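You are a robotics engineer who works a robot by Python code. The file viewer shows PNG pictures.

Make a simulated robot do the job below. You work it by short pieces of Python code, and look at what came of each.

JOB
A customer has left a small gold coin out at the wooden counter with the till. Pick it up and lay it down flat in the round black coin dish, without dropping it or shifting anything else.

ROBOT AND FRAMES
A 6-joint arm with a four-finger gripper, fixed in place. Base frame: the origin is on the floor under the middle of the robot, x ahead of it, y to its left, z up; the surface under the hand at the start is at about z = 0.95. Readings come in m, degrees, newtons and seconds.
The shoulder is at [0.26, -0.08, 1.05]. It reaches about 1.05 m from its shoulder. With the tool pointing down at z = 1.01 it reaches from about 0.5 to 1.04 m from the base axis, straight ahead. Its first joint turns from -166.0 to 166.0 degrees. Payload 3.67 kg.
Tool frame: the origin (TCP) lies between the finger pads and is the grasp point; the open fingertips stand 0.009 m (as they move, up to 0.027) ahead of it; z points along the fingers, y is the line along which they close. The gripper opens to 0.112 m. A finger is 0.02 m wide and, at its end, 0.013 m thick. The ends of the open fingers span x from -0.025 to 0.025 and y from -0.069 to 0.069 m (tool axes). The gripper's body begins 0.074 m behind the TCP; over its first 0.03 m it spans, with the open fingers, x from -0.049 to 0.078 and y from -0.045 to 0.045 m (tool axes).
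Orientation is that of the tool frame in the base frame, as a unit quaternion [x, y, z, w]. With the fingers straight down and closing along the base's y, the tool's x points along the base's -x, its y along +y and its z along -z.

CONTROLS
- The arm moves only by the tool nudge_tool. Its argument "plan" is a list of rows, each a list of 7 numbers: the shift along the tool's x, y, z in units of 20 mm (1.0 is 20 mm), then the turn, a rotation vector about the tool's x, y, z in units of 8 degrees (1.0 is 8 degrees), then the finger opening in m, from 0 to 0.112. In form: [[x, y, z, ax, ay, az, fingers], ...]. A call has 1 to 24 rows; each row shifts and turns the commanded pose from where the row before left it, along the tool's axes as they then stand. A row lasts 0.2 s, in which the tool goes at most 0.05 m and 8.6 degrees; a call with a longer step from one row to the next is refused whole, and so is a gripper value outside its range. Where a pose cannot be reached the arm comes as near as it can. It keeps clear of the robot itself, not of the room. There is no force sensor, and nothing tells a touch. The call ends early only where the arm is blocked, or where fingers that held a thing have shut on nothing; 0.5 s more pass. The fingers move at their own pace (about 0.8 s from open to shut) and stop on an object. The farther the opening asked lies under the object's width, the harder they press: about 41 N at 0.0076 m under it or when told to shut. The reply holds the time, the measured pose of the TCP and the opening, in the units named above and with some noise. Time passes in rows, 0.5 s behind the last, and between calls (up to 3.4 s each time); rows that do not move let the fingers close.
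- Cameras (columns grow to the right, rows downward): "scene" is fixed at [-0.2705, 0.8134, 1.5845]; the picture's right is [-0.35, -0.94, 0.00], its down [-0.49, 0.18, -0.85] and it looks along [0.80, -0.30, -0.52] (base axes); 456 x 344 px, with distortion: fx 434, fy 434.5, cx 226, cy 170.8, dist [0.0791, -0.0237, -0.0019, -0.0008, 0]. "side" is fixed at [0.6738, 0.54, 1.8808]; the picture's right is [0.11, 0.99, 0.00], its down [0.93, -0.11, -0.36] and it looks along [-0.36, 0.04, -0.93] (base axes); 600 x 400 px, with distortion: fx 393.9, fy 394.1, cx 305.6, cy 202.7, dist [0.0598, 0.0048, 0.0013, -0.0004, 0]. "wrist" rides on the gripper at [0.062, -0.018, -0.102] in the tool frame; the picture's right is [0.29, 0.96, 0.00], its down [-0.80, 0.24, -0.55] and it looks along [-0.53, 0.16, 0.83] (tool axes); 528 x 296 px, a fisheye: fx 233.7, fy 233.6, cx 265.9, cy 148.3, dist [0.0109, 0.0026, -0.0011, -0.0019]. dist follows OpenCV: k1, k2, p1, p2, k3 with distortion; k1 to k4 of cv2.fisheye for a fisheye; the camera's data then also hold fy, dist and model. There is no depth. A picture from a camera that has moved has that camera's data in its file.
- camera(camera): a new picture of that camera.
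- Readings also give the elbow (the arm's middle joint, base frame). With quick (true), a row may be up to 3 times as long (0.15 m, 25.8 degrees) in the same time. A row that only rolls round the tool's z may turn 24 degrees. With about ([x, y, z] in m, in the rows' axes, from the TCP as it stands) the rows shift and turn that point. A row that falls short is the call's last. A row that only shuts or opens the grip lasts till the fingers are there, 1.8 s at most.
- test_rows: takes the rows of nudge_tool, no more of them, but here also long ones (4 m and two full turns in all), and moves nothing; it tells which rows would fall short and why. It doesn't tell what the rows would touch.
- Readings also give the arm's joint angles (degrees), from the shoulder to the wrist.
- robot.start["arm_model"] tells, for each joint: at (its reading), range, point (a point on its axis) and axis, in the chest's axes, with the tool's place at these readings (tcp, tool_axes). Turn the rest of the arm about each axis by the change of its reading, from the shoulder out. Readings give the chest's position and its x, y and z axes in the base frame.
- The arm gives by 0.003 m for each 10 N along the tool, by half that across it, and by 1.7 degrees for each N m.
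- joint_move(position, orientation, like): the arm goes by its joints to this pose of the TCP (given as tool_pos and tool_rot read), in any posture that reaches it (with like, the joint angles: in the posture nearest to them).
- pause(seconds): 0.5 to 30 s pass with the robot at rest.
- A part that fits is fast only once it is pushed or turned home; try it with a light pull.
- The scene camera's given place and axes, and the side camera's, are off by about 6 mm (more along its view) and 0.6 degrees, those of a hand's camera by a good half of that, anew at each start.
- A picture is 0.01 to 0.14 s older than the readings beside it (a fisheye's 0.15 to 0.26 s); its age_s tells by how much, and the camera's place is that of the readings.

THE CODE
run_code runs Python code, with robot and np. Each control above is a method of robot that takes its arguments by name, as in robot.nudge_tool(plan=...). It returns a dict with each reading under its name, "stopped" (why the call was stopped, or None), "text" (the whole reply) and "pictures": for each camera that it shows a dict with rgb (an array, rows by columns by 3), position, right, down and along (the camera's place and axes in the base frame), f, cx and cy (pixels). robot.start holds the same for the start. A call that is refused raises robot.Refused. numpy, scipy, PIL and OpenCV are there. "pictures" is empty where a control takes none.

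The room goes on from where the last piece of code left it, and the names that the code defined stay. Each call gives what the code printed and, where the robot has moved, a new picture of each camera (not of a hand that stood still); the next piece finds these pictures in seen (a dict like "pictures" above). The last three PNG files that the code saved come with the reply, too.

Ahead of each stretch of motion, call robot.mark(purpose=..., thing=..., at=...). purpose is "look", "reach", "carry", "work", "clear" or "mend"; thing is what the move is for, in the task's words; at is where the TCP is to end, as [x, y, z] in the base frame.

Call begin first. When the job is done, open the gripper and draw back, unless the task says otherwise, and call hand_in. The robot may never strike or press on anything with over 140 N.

Request:
begin()

```text
The code runs in /workdir/runs/start0.
clock: 0.0
tool_pos: [0.0419, 0.457, 1.2101]
tool_rot: [0.0, 1.0, 0.0, -0.002]
finger_gap: 0.112
joint angles: [-119.0, 22.2, 0.0, 70.8, 0.0, 87.0, 119.0]
elbow: [0.1626, 0.0905, 1.4294]
chest position: [0.26, 0.0009, 1.0487]
chest axes: [[1.0, -0.0002, -0.0008], [0.0002, 1.0, -0.001], [0.0008, 0.001, 1.0]]
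at 0 s; pictures: scene, wrist, side
```

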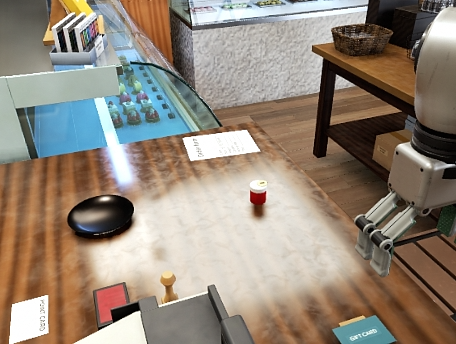

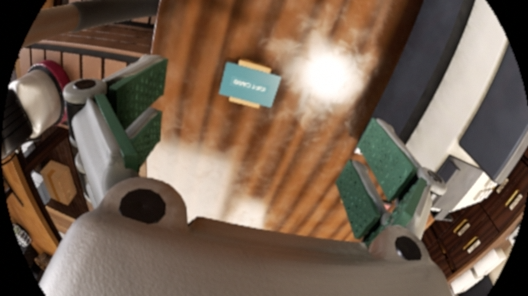

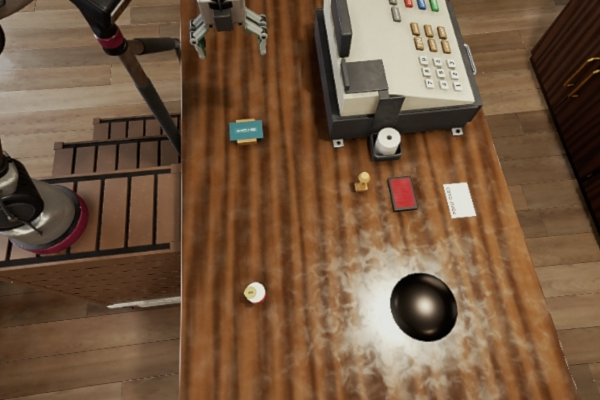

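```python
from PIL import Image
import cv2
print(robot.start.keys())
print(robot.start['arm_model'])
P=robot.start['pictures']
for k,v in P.items():
    print(k,{a:(b if a!='rgb' else b.shape) for a,b in v.items()})
def crop(p,box,s,name):
    im=Image.fromarray(p['rgb'] if isinstance(p,dict) else p).crop(box)
    im=im.resize((im.width*s,im.height*s),Image.BICUBIC); im.save(name)
crop(P['scene'],(228,160,288,220),14,'a.png')
crop(P['side'],(225,263,285,323),14,'b.png')
crop(P['scene'],(0,0,456,344),3,'c.png')
```

```text
dict_keys(['stopped', 'text', 'clock', 'tool_pos', 'tool_rot', 'finger_gap', 'joint angles', 'elbow', 'chest position', 'chest axes', 'pictures', 'arm_model'])
{'at': [-119.04, 22.18, 0.0, 70.77, -0.01, 87.02, 119.05], 'range': [[-164.0, 164.0], [-84.0, 118.0], [0.0, 0.0], [2.0, 147.0], [-164.0, 164.0], [-115.0, 115.0], [-172.0, 172.0]], 'point': [[-0.0007, -0.0809, -0.1491], [-0.0008, -0.081, 0.0009], [-0.0242, -0.0391, 0.1187], [-0.0968, 0.091, 0.3785], [-0.1561, 0.1978, 0.4124], [-0.2198, 0.4546, 0.3994], [-0.2197, 0.4547, 0.3294]], 'axis': [[0.0008, 0.001, -1.0], [-0.8743, -0.4854, -0.0011], [0.0, 0.0, 0.0], [-0.8743, -0.4854, -0.0011], [-0.4847, 0.8732, -0.0509], [-0.8743, -0.4854, -0.0012], [0.0006, 0.0015, -1.0]], 'slides': [False, False, False, False, False, False, False], 'tcp': [-0.2196, 0.4549, 0.1629], 'tool_axes': [[-1.0, 0.0001, -0.0006], [0.0001, 1.0, 0.0015], [0.0006, 0.0015, -1.0]]}
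scene {'position': array([-0.2705,  0.8134,  1.5845]), 'right': array([-0.3472, -0.9378,  0.    ]), 'down': array([-0.4901,  0.1815, -0.8526]), 'along': array([ 0.7995, -0.2961, -0.5226]), 'f': 434.0, 'cx': 226.0, 'cy': 170.8, 'fy': 434.5, 'dist': array([ 0.0791, -0.0237, -0.0019, -0.0008,  0.    ]), 'model': 'radial', 'age_s': 0.11, 'rgb': (344, 456, 3)}
wrist {'position': array([-0.02  ,  0.4392,  1.3123]), 'right': array([-0.2878,  0.9577, -0.0013]), 'down': array([0.7977, 0.2405, 0.5531]), 'along': array([ 0.53  ,  0.1581, -0.8332]), 'f': 233.7, 'cx': 265.9, 'cy': 148.3, 'fy': 233.6, 'dist': array([ 0.0109,  0.0026, -0.0011, -0.0019]), 'model': 'fisheye', 'age_s': 0.232, 'rgb': (296, 528, 3)}
side {'position': array([0.6738, 0.54  , 1.8808]), 'right': array([0.1145, 0.9934, 0.    ]), 'down': array([ 0.9263, -0.1067, -0.3614]), 'along': array([-0.359 ,  0.0414, -0.9324]), 'f': 393.9, 'cx': 305.6, 'cy': 202.7, 'fy': 394.1, 'dist': array([ 0.0598,  0.0048,  0.0013, -0.0004,  0.    ]), 'model': 'radial', 'age_s': 0.105, 'rgb': (400, 600, 3)}
at 0 s; pictures: a.png, b.png, c.png
```

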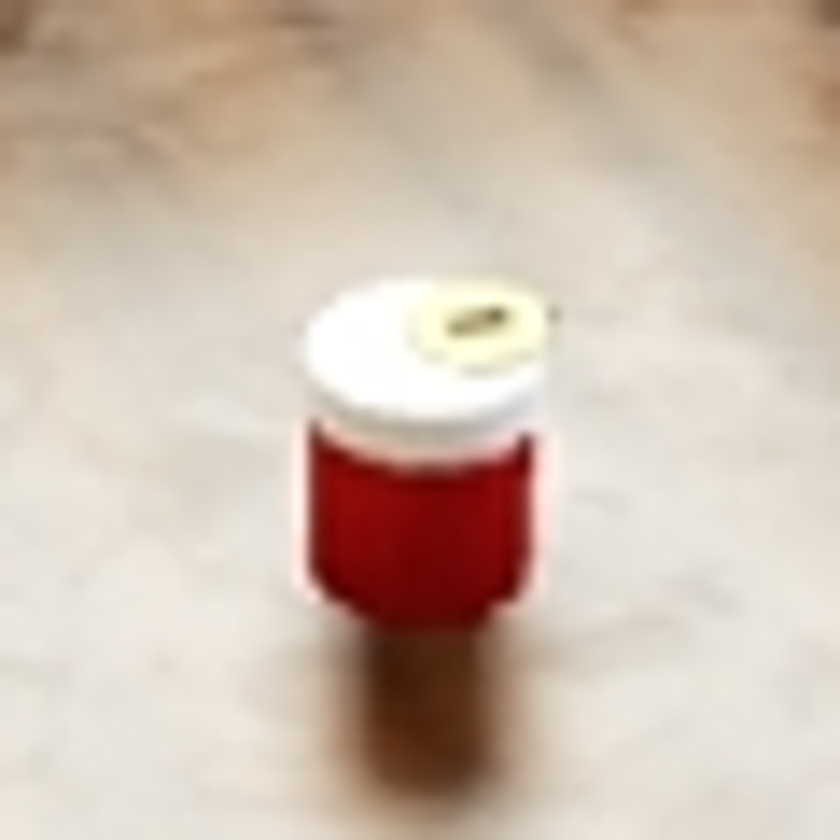

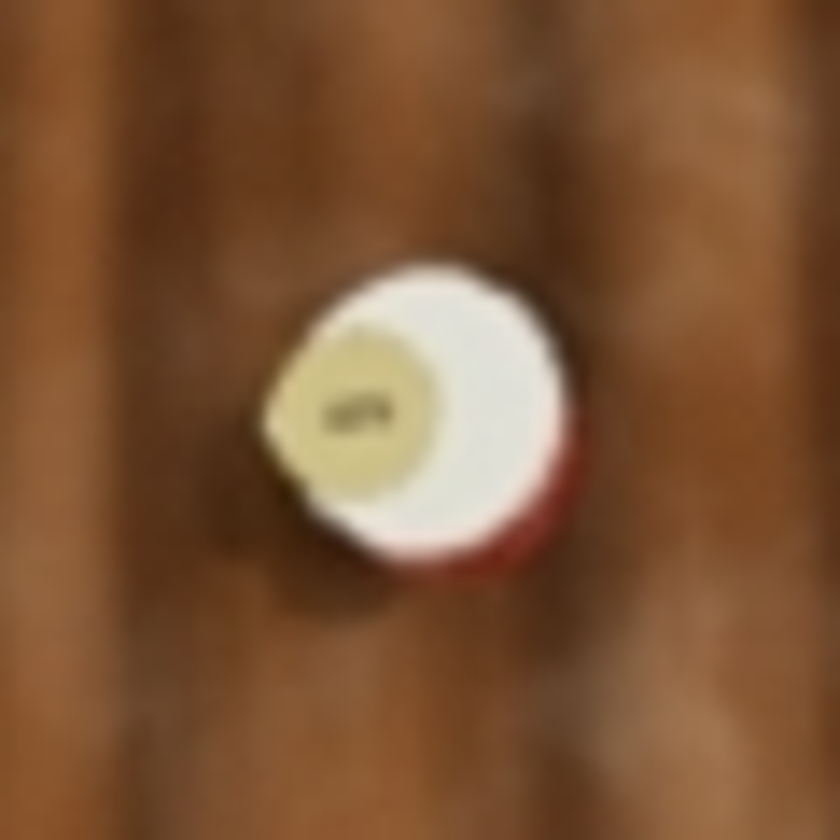

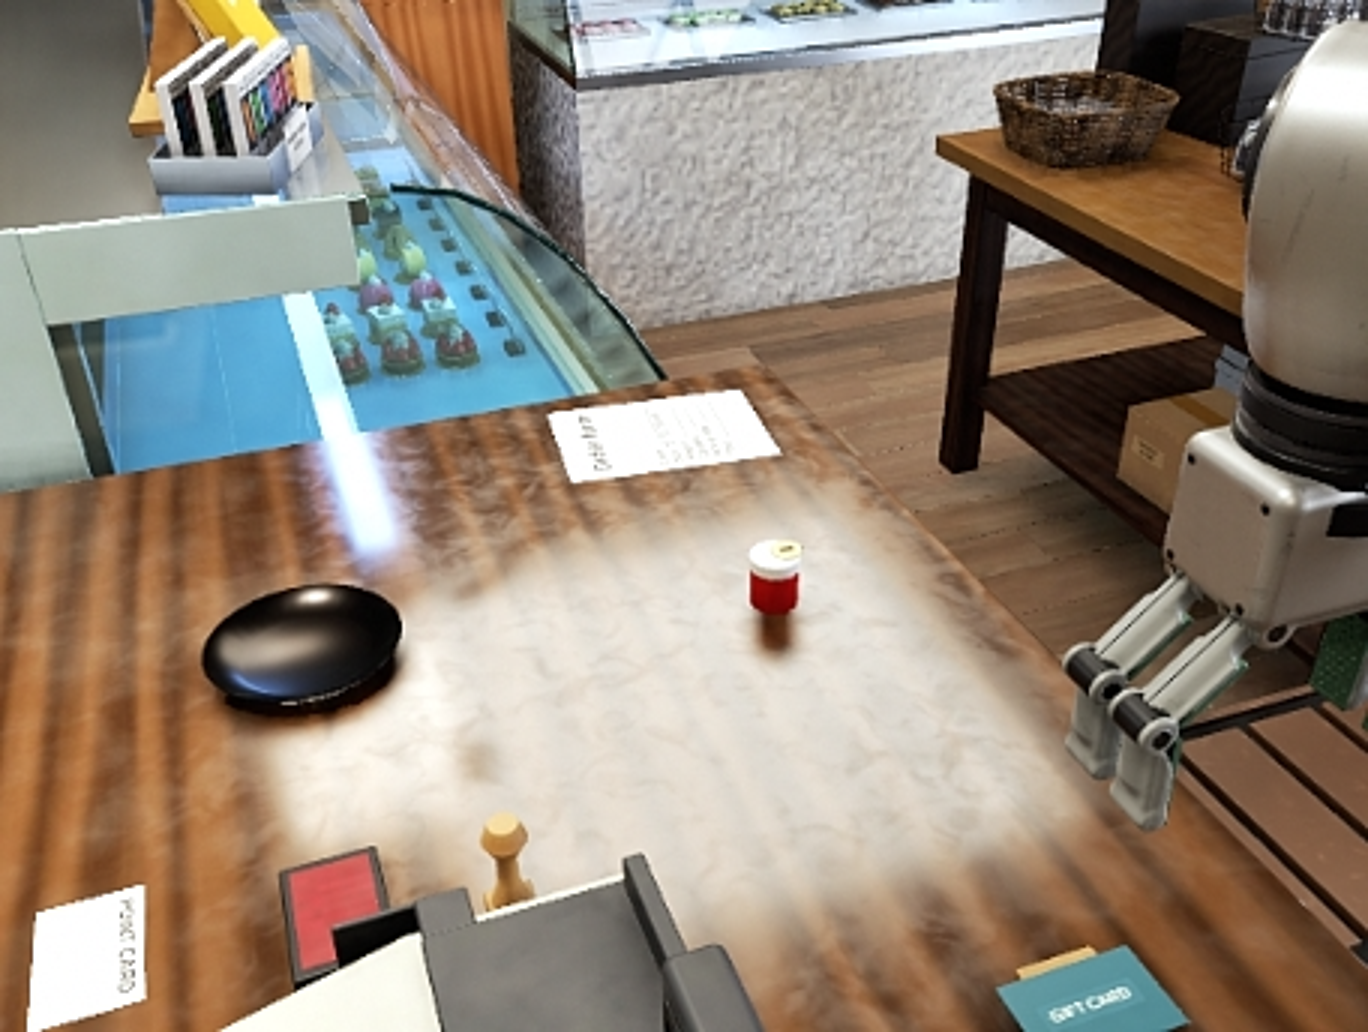

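```python
def avg(cam,n=8):
    ims=[]
    for i in range(n):
        r=robot.camera(camera=cam); p=r['pictures'][cam]; ims.append(p['rgb'].astype(float))
    p=dict(p); p['f32']=np.mean(ims,0); p['rgb']=np.clip(p['f32']+.5,0,255).astype(np.uint8); p['r']=r
    return p
S=avg('scene'); D=avg('side'); W=avg('wrist',4)
print(W['r']['text'])
def ray(p,uv):
    K=np.array([[p['f'],0,p['cx']],[0,p['fy'],p['cy']],[0,0,1.]])
    uv=np.array(uv,float).reshape(-1,1,2)
    if p['model']=='fisheye': n=cv2.fisheye.undistortPoints(uv,K,np.array(p['dist'],float))
    else: n=cv2.undistortPoints(uv,K,np.array(p['dist'],float))
    n=n.reshape(-1,2)
    d=n[:,:1]*p['right']+n[:,1:]*p['down']+p['along']
    return d/np.linalg.norm(d,axis=1,keepdims=True)
def proj(p,X):
    K=np.array([[p['f'],0,p['cx']],[0,p['fy'],p['cy']],[0,0,1.]])
    X=np.array(X,float).reshape(-1,3)-p['position']
    C=np.stack([X@p['right'],X@p['down'],X@p['along']],1).reshape(-1,1,3)
    if p['model']=='fisheye': u,_=cv2.fisheye.projectPoints(C,np.zeros(3),np.zeros(3),K,np.array(p['dist'],float))
    else: u,_=cv2.projectPoints(C,np.zeros(3),np.zeros(3),K,np.array(p['dist'],float))
    return u.reshape(-1,2)
def onz(p,uv,z):
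    d=ray(p,uv); return p['position']+d*((z-p['position'][2])/d[:,2:3])
def tri(obs):
    A=np.zeros((3,3));b=np.zeros(3);L=[]
    for p,uv in obs:
        d=ray(p,uv)[0];M=np.eye(3)-np.outer(d,d);A+=M;b+=M@p['position'];L.append((M,p['position']))
    X=np.linalg.solve(A,b); return X,[np.linalg.norm(M@(X-o)) for M,o in L]
np.set_printoptions(precision=4,suppress=True)
print('coin',tri([(S,(228+480/14-.5,160+323/14-.5)),(D,(225+354/14-.5,263+414/14-.5))]))
print('lid',tri([(S,(228+425/14-.5,160+348/14-.5)),(D,(225+424/14-.5,263+412/14-.5))]))
crop(S,(228,160,288,220),14,'a.png')
crop(D,(0,0,600,400),2,'b.png')
crop(W,(0,0,528,296),3,'c.png')
```

```text
taken
coin (array([0.5291, 0.4298, 1.0089]), [np.float64(0.004906025500060394), np.float64(0.004906025500060418)])
lid (array([0.5296, 0.4401, 1.0058]), [np.float64(0.005087017357179211), np.float64(0.005087017357179339)])
at 0 s; pictures: a.png, b.png, c.png
```

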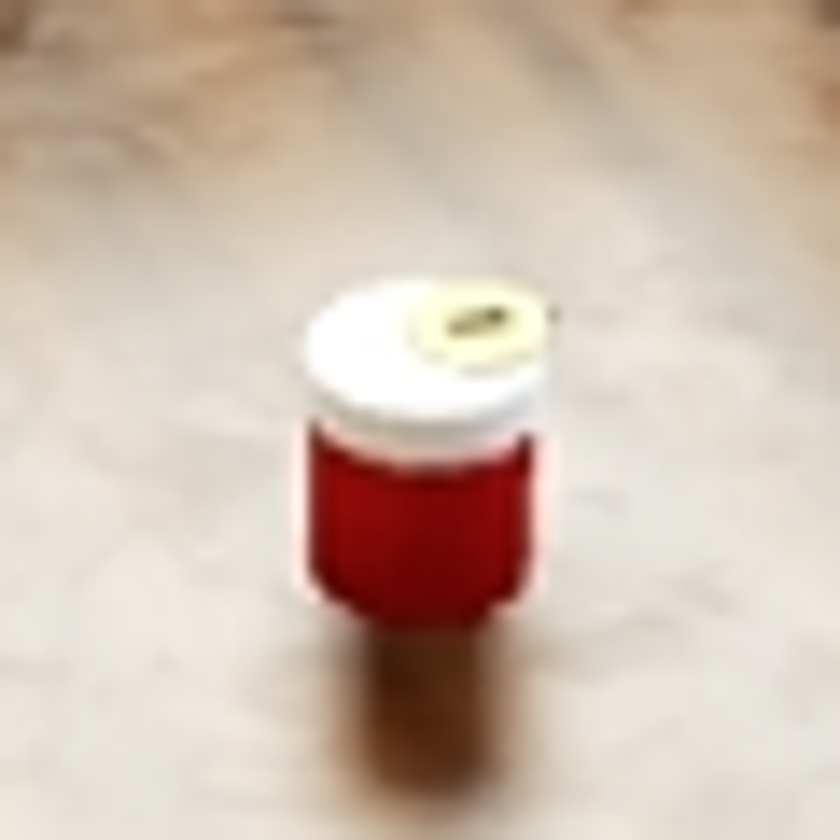

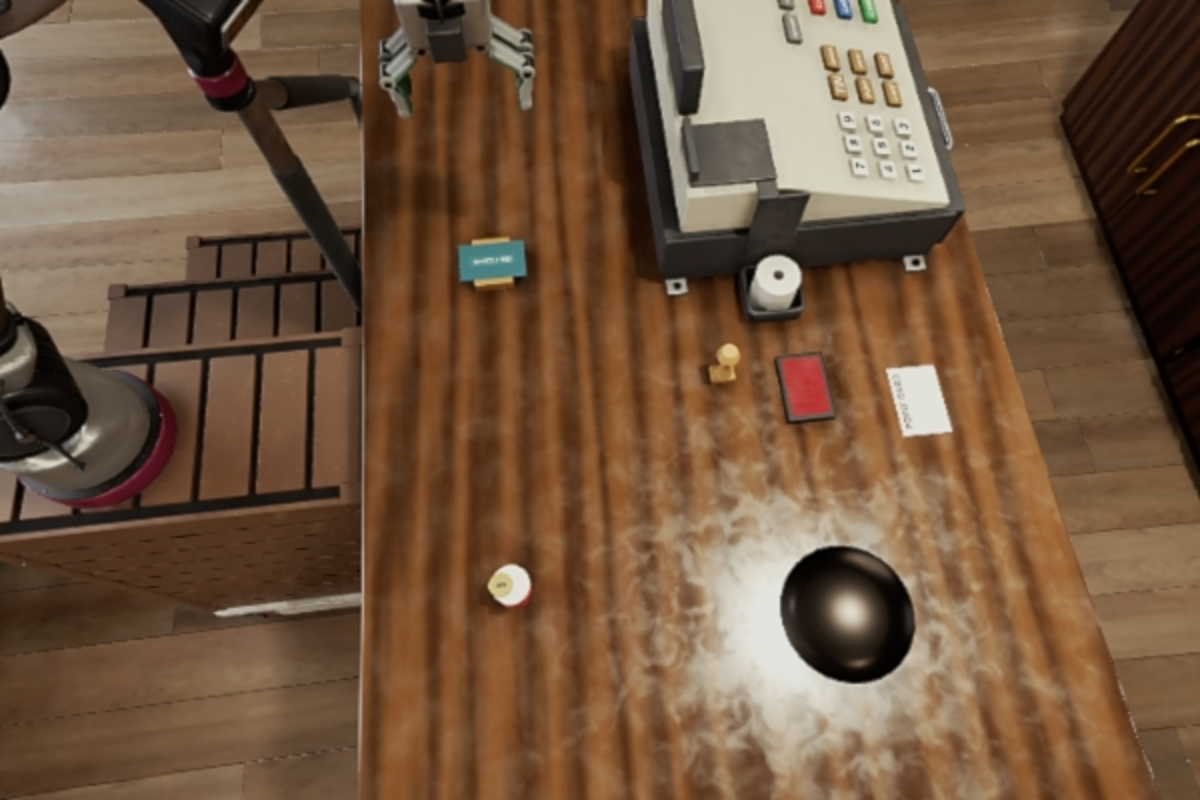

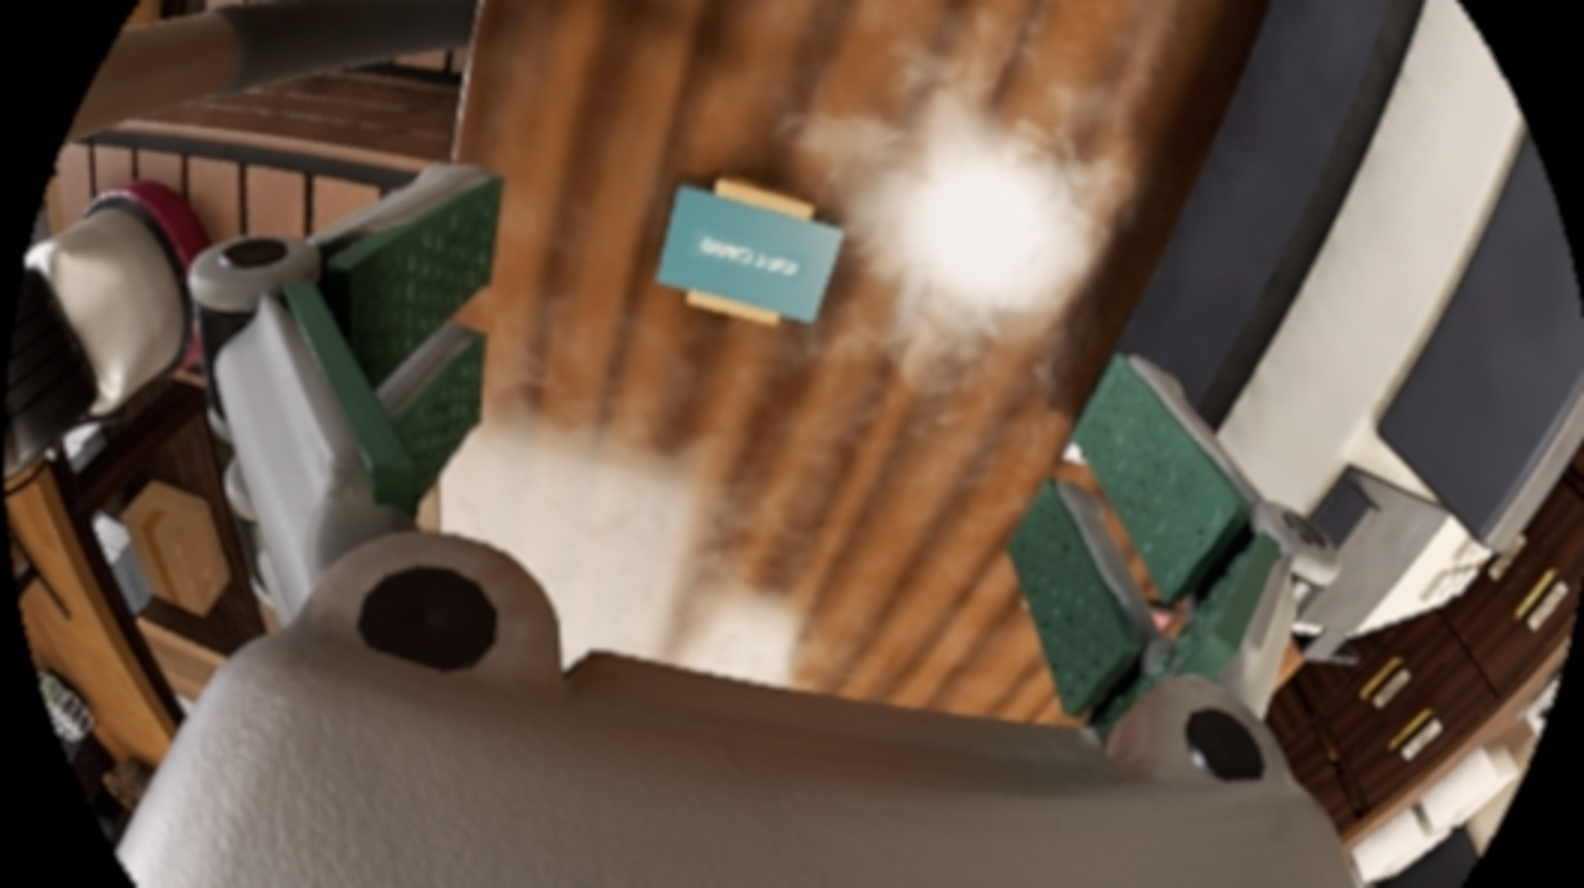

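```python
from scipy.spatial.transform import Rotation as Rot, Slerp
crop(S,(55,180,145,250),12,'a.png')
crop(D,(378,262,468,352),10,'b.png')
crop(S,(340,190,456,290),9,'c.png')
print('dish',tri([(S,(100.5,214)),(D,(423.5,307))]))
def Rtool(head,tilt):
    h=np.radians(head);a=np.radians(tilt)
    r=np.array([np.cos(h),np.sin(h),0]);Z=np.array([0,0,1.])
    z=np.sin(a)*r-np.cos(a)*Z; x=-(np.cos(a)*r+np.sin(a)*Z); y=np.cross(z,x)
    return Rot.from_matrix(np.stack([x,y,z],1))
def row(p0,R0,p1,R1,g):
    return [*(R0.inv().apply(np.array(p1)-p0)/0.02),*(np.degrees((R0.inv()*R1).as_rotvec())/8),g]
p0=np.array(robot.start['tool_pos']);R0=Rot.from_quat(robot.start['tool_rot'])
tip=np.array([0.025,0,0.027])
for t in (0,30,35,40,45,50):
    R1=Rtool(69,t);p1=np.array([0.601,0.813,0.958])-R1.apply(tip)
    r=robot.test_rows(plan=[[float(v) for v in row(p0,R0,p1,R1,0.04)]])
    print(t,p1,r['text'])
```

```text
dish (array([0.5994, 0.8091, 0.966 ]), [np.float64(0.005115427598471341), np.float64(0.005115427598471339)])
0 [0.61   0.8363 0.985 ] would fall short: row 1 (row 1: the arm is stretched; short by 0.306 m and 30.0 degrees; no clear posture reaches the last pose from here)
30 [0.6039 0.8206 0.9939] would fall short: row 1 (row 1: the arm is stretched; short by 0.1 m and 11.0 degrees; no clear posture reaches the last pose from here)
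35 [0.6028 0.8177 0.9945] would fall short: row 1 (row 1: the arm is stretched; short by 0.053 m and 6.0 degrees; no clear posture reaches the last pose from here)
40 [0.6016 0.8147 0.9948] would fall short: row 1 (row 1: the arm is stretched; short by 0.012 m and 1.0 degrees; no clear posture reaches the last pose from here; it does with the tool turned by [28.0, -11.0, 0.0] degrees about the base axes)
45 [0.6005 0.8117 0.9948] every row is in reach
50 [0.5993 0.8087 0.9945] every row is in reach
at 0 s; pictures: scene, wrist, side, a.png, b.png, c.png
```

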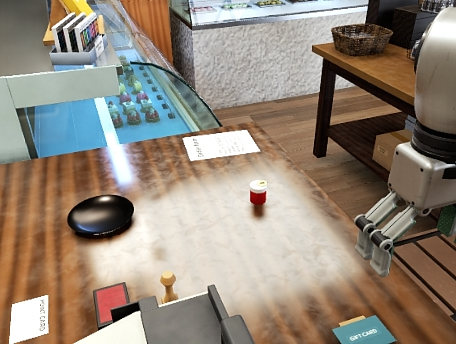

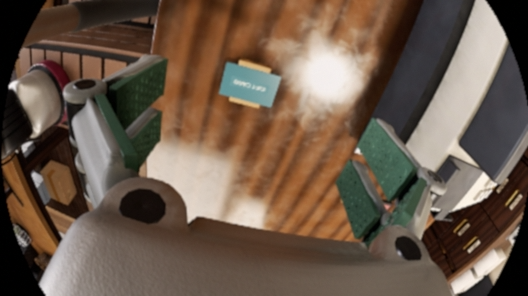

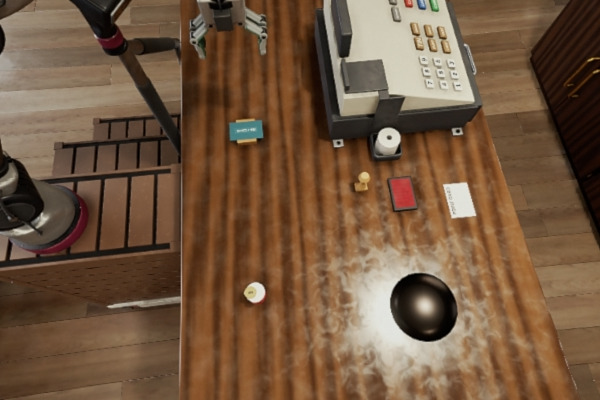

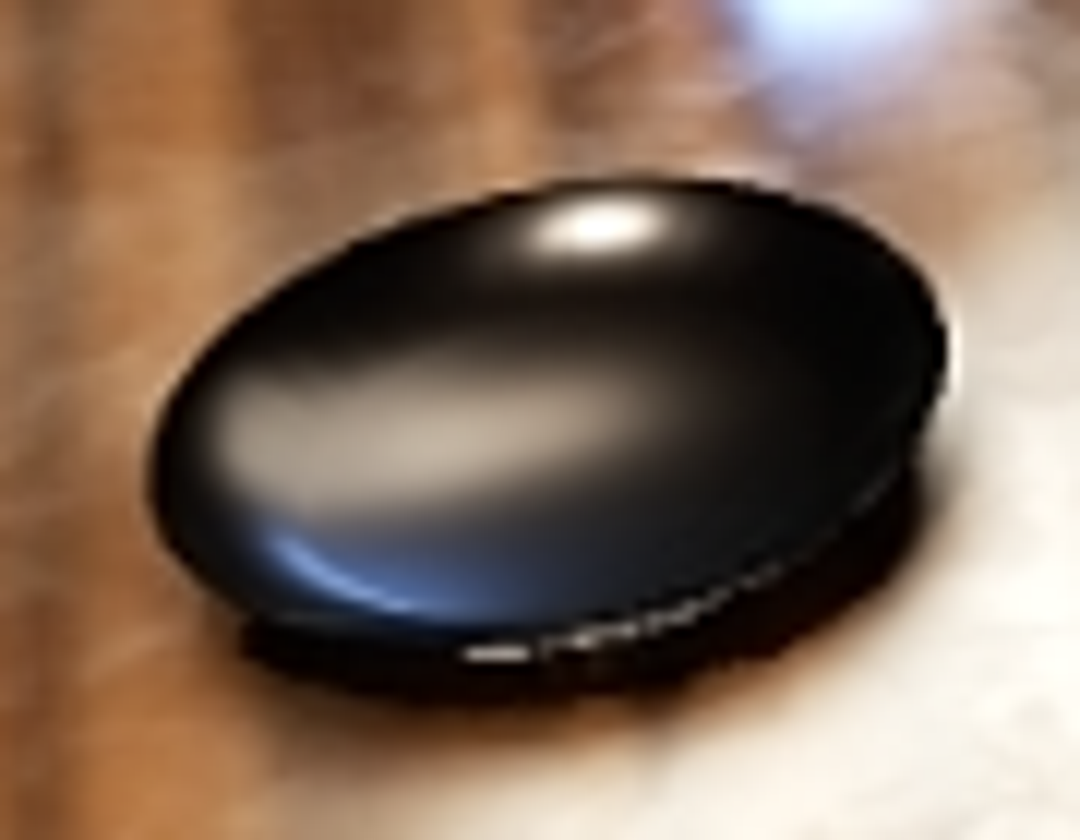

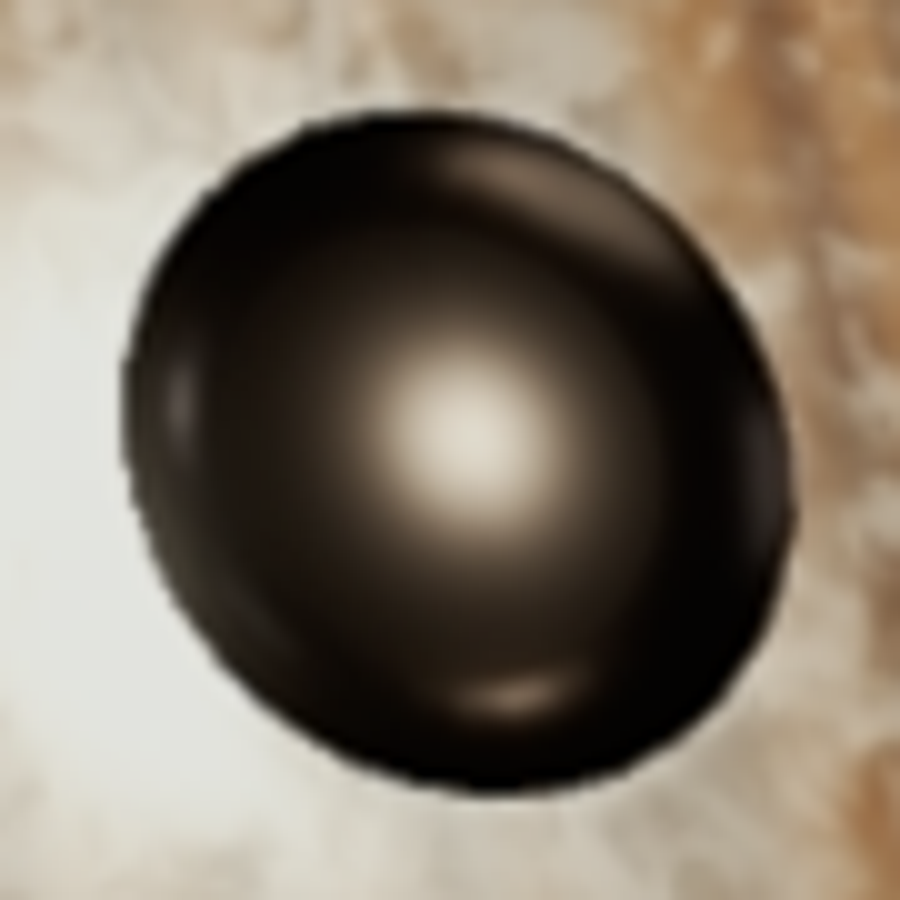

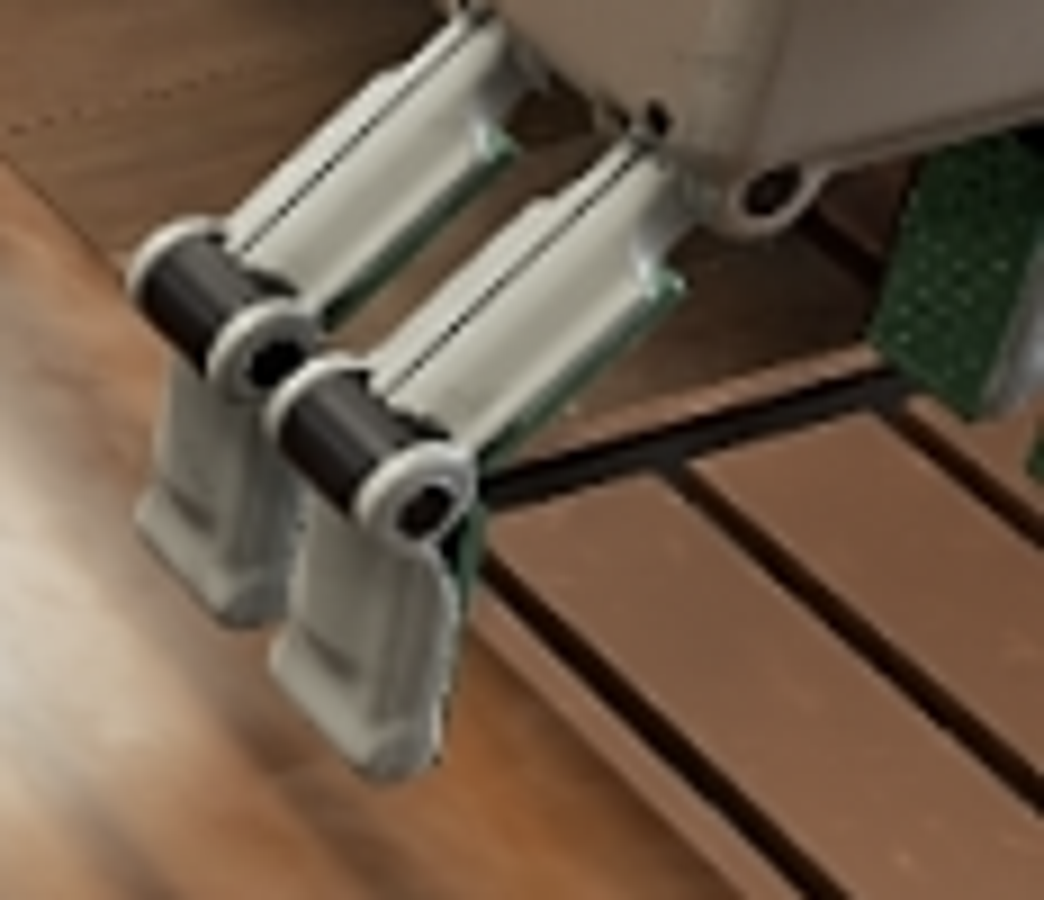

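```python
W=avg('wrist',10)
def gam(p,g=0.7): return (255*(p['f32']/255)**g).astype(np.uint8)
crop(gam(W),(90,45,180,150),10,'a.png')
crop(gam(W),(325,108,435,245),8,'b.png')
for x in (0.025,0.005,-0.005,-0.025):
    print(x,proj(W,[p0+R0.apply([x,y,0.009]) for y in (-0.069,-0.056,0.056,0.069)]).round(1).tolist())
rh=np.array([np.cos(np.radians(69)),np.sin(np.radians(69)),0])
for off in (0,0.01,0.02,0.03,0.04):
  for z in (0.955,0.985):
    for t in range(28,52):
        R1=Rtool(69,t);p1=np.array([0.600,0.811,z])-off*rh-R1.apply(tip)
        r=robot.test_rows(plan=[[float(v) for v in row(p0,R0,p1,R1,0.04)]])
        if 'every row' in r['text']: print(off,z,t);break
print(r.keys())
```

```text
0.025 [[149.3, 61.4], [171.9, 66.0], [371.6, 123.2], [388.4, 129.5]]
0.005 [[146.5, 96.3], [167.7, 101.2], [356.0, 151.0], [372.6, 155.9]]
-0.005 [[145.7, 112.2], [166.2, 117.2], [348.5, 163.6], [365.0, 167.9]]
-0.025 [[145.3, 140.8], [164.4, 145.9], [334.5, 186.4], [350.5, 189.8]]
0 0.955 41
0 0.985 42
0.01 0.955 39
0.01 0.985 40
0.02 0.955 36
0.02 0.985 38
0.03 0.955 34
0.03 0.985 35
0.04 0.955 32
0.04 0.985 33
dict_keys(['stopped', 'text', 'every row is in reach', 'pictures'])
at 0 s; pictures: scene, wrist, side, a.png, b.png
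```

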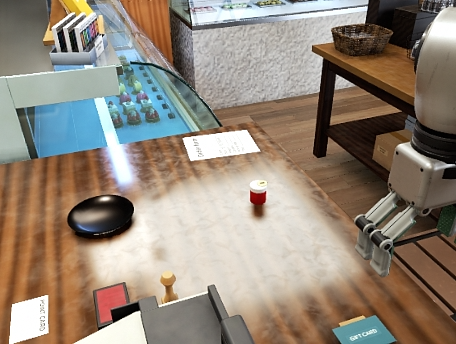

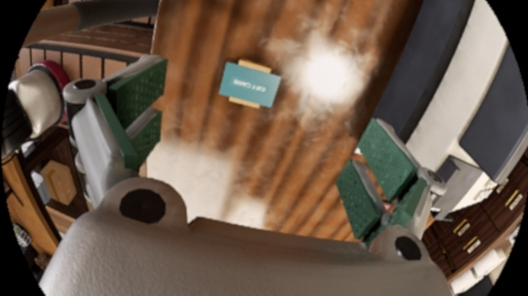

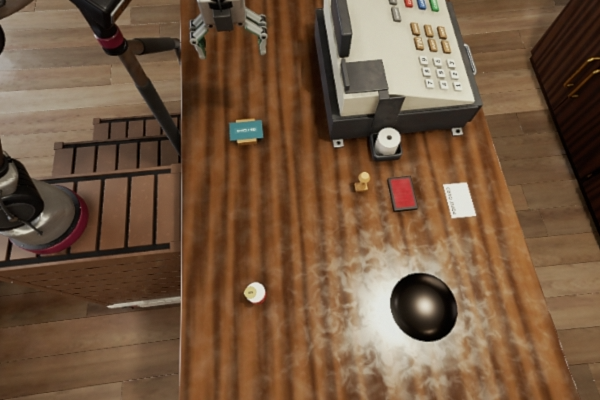

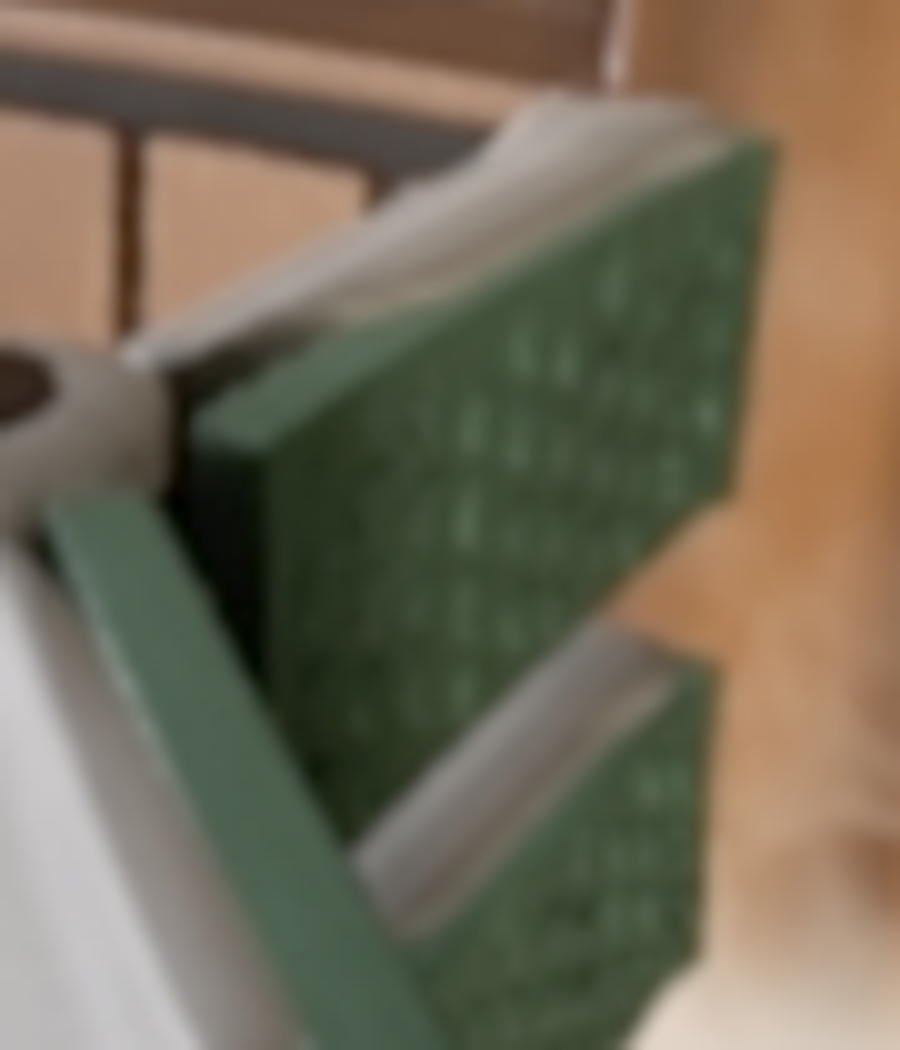

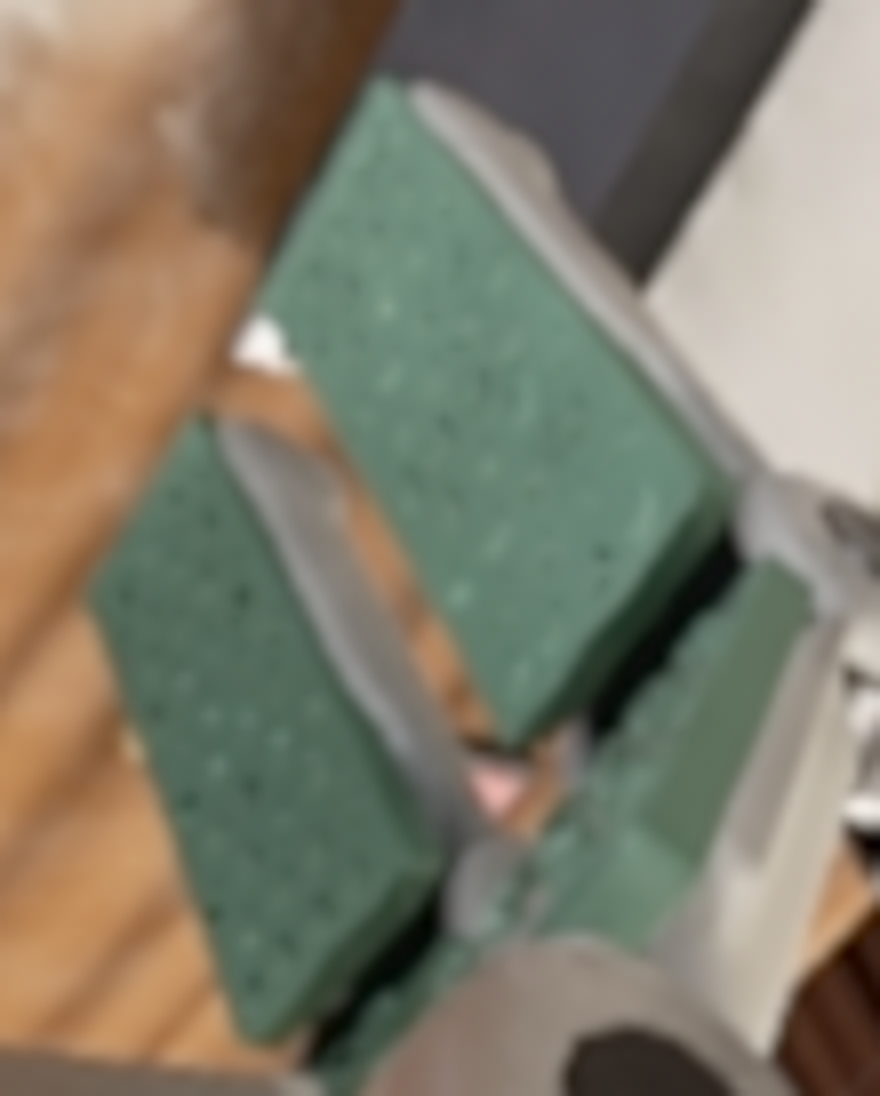

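```python
print('rod',tri([(W,(80,18)),(D,(143,46))]))
W0=W
cmd={'p':p0.copy(),'R':R0}
log=[]
def rows_for(poses,gs):
    p,R=cmd['p'],cmd['R'];rows=[]
    for (p1,R1),g in zip(poses,gs):
        rows.append([float(v) for v in row(p,R,p1,R1,g)]);p,R=np.array(p1),R1
    return rows
def line(p1,R1,n):
    sl=Slerp([0,1],Rot.concatenate([cmd['R'],R1]));out=[]
    for i in range(1,n+1):
        t=i/n;s=t*t*(3-2*t);out.append((cmd['p']+(np.array(p1)-cmd['p'])*s,sl(s)))
    return out
def go(poses,gs):
    if np.isscalar(gs): gs=[gs]*len(poses)
    rows=rows_for(poses,gs)
    t=robot.test_rows(plan=rows)
    if 'every row' not in t['text']: print(t['text']);return None
    r=robot.nudge_tool(plan=rows)
    cmd['p'],cmd['R']=np.array(poses[-1][0]),poses[-1][1]
    print(r['text']);print('stopped',r['stopped'],'err mm',(np.array(r['tool_pos'])-cmd['p'])*1000,'deg',np.degrees((cmd['R'].inv()*Rot.from_quat(r['tool_rot'])).as_rotvec()))
    log.append((cmd['p'].copy(),cmd['R'],r));return r
coin=np.array([0.529,0.430,1.008]);HEAD=85;TILT=44
Rg=Rtool(HEAD,TILT);hg=np.array([np.cos(np.radians(HEAD)),np.sin(np.radians(HEAD)),0]);Z=np.array([0,0,1.])
p1=coin-0.05*hg+0.075*Z-Rg.apply(tip)
robot.mark(purpose='reach',thing='gold coin',at=p1.tolist())
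r=go(line(p1,Rg,19),[0.112]*6+[0.036]*13)
W1=avg('wrist',10)
crop(W1,(0,0,528,296),3,'a.png')
```

```text
rod (array([-0.0008,  0.2735,  1.1628]), [np.float64(0.023897402334281222), np.float64(0.02389740233428125)])
clock: 4.8
tool_pos: [0.5238, 0.38, 1.1218]
tool_rot: [-0.626, 0.683, 0.254, 0.279]
finger_gap: 0.0359
joint angles: [-57.6, 1.5, 0.0, 115.9, 42.3, 28.4, -59.2]
elbow: [0.2855, -0.0358, 1.4722]
joints allow a turn about the tool's z of: [230.0, -110.0]
chest position: [0.2605, 0.0004, 1.0486]
chest axes: [[1.0, 0.0, -0.0012], [0.0, 1.0, -0.0003], [0.0012, 0.0003, 1.0]]
stopped None err mm [-0.7749  0.5791  2.0114] deg [ 0.1251 -0.3163 -0.0638]
at 5 s; pictures: scene, wrist, side, a.png
```

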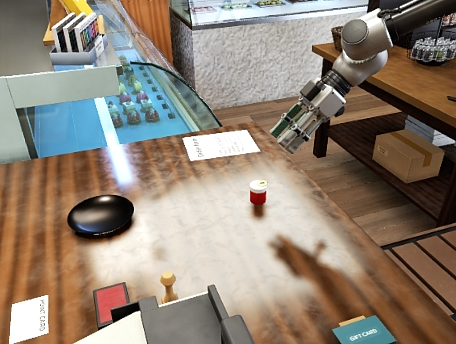

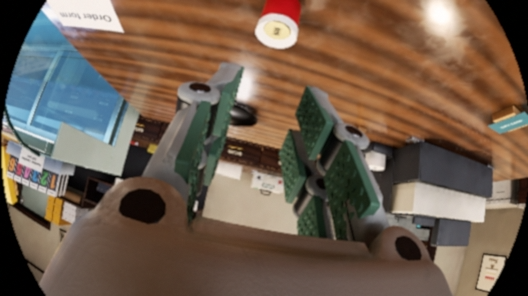

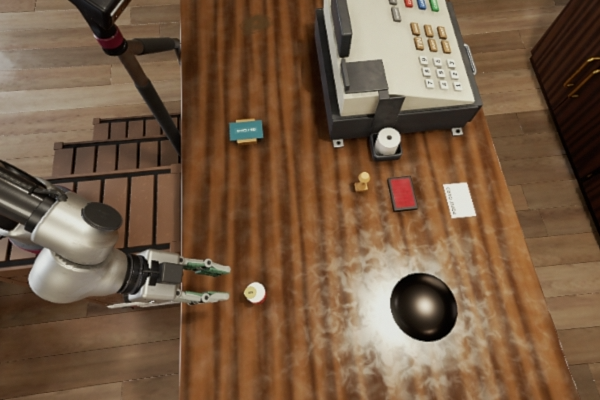

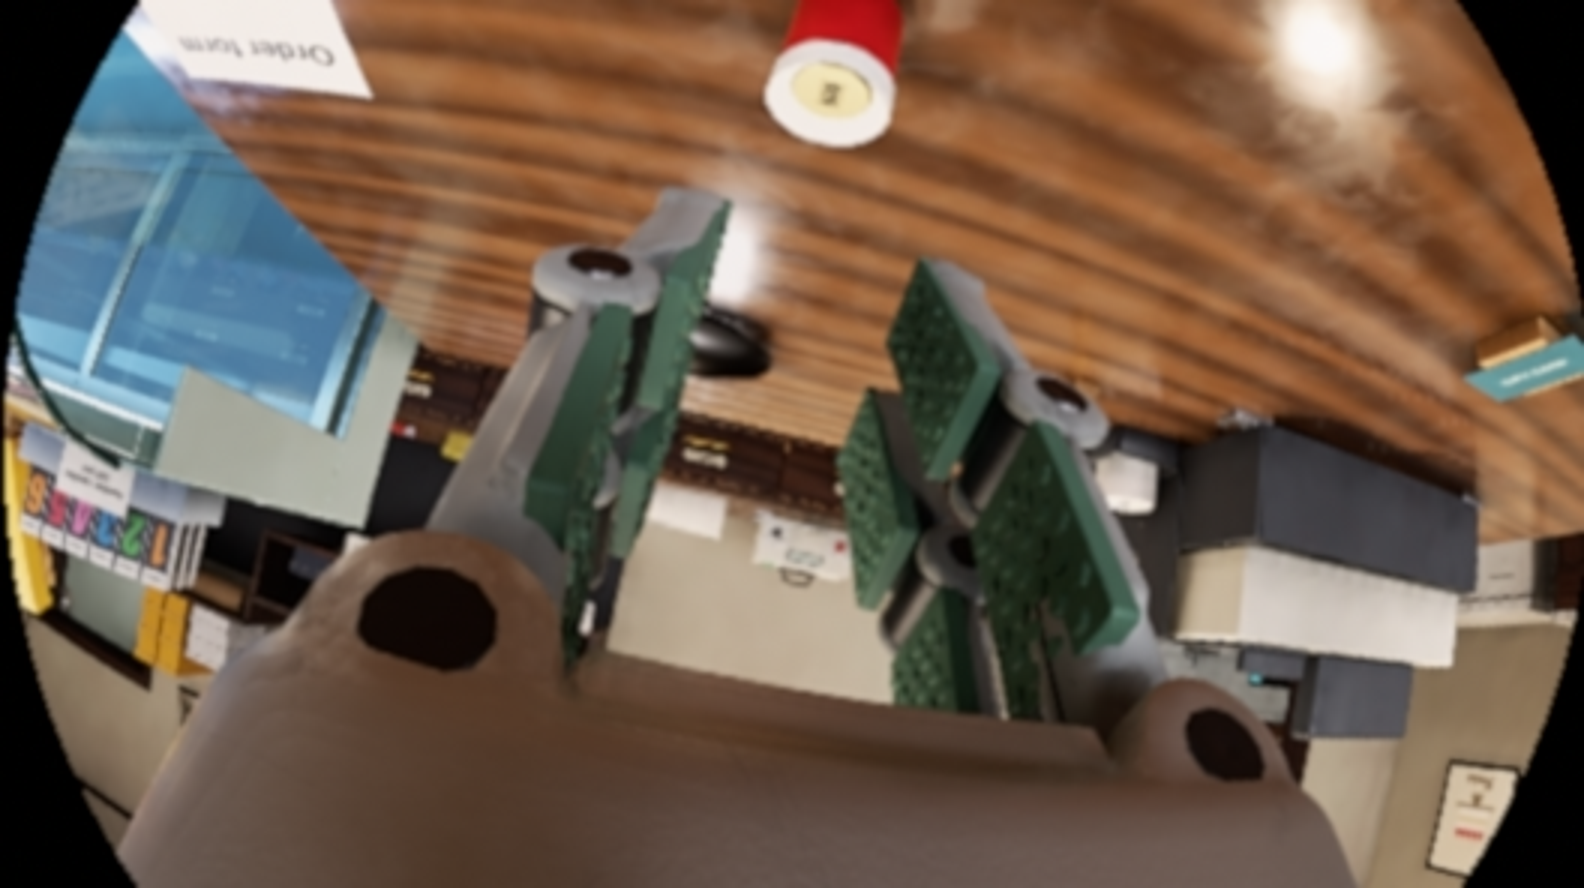

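```python
ps=[];al=[]
for i in range(8):
    r=robot.camera(camera='wrist');ps.append(r['pictures']['wrist']['position']);al.append(r['pictures']['wrist']['along'])
print(r.keys());print(np.array(ps));print(np.array(al))
crop(W1,(245,0,310,60),15,'a.png')
crop(gam(W1),(195,55,265,195),8,'b.png')
crop(gam(W1),(270,78,350,210),8,'c.png')
```

```text
dict_keys(['stopped', 'text', 'taken', 'pictures'])
[[0.5314 0.2626 1.1541]
 [0.5314 0.2626 1.1541]
 [0.5314 0.2626 1.1541]
 [0.5314 0.2626 1.1541]
 [0.5314 0.2626 1.1541]
 [0.5314 0.2626 1.1541]
 [0.5314 0.2626 1.1541]
 [0.5314 0.2626 1.1541]]
[[-0.0763  0.9711 -0.2261]
 [-0.0763  0.9711 -0.2261]
 [-0.0763  0.9711 -0.2261]
 [-0.0763  0.9711 -0.2261]
 [-0.0763  0.9711 -0.2261]
 [-0.0763  0.9711 -0.2261]
 [-0.0763  0.9711 -0.2261]
 [-0.0763  0.9711 -0.2261]]
at 5 s; pictures: a.png, b.png, c.png
```

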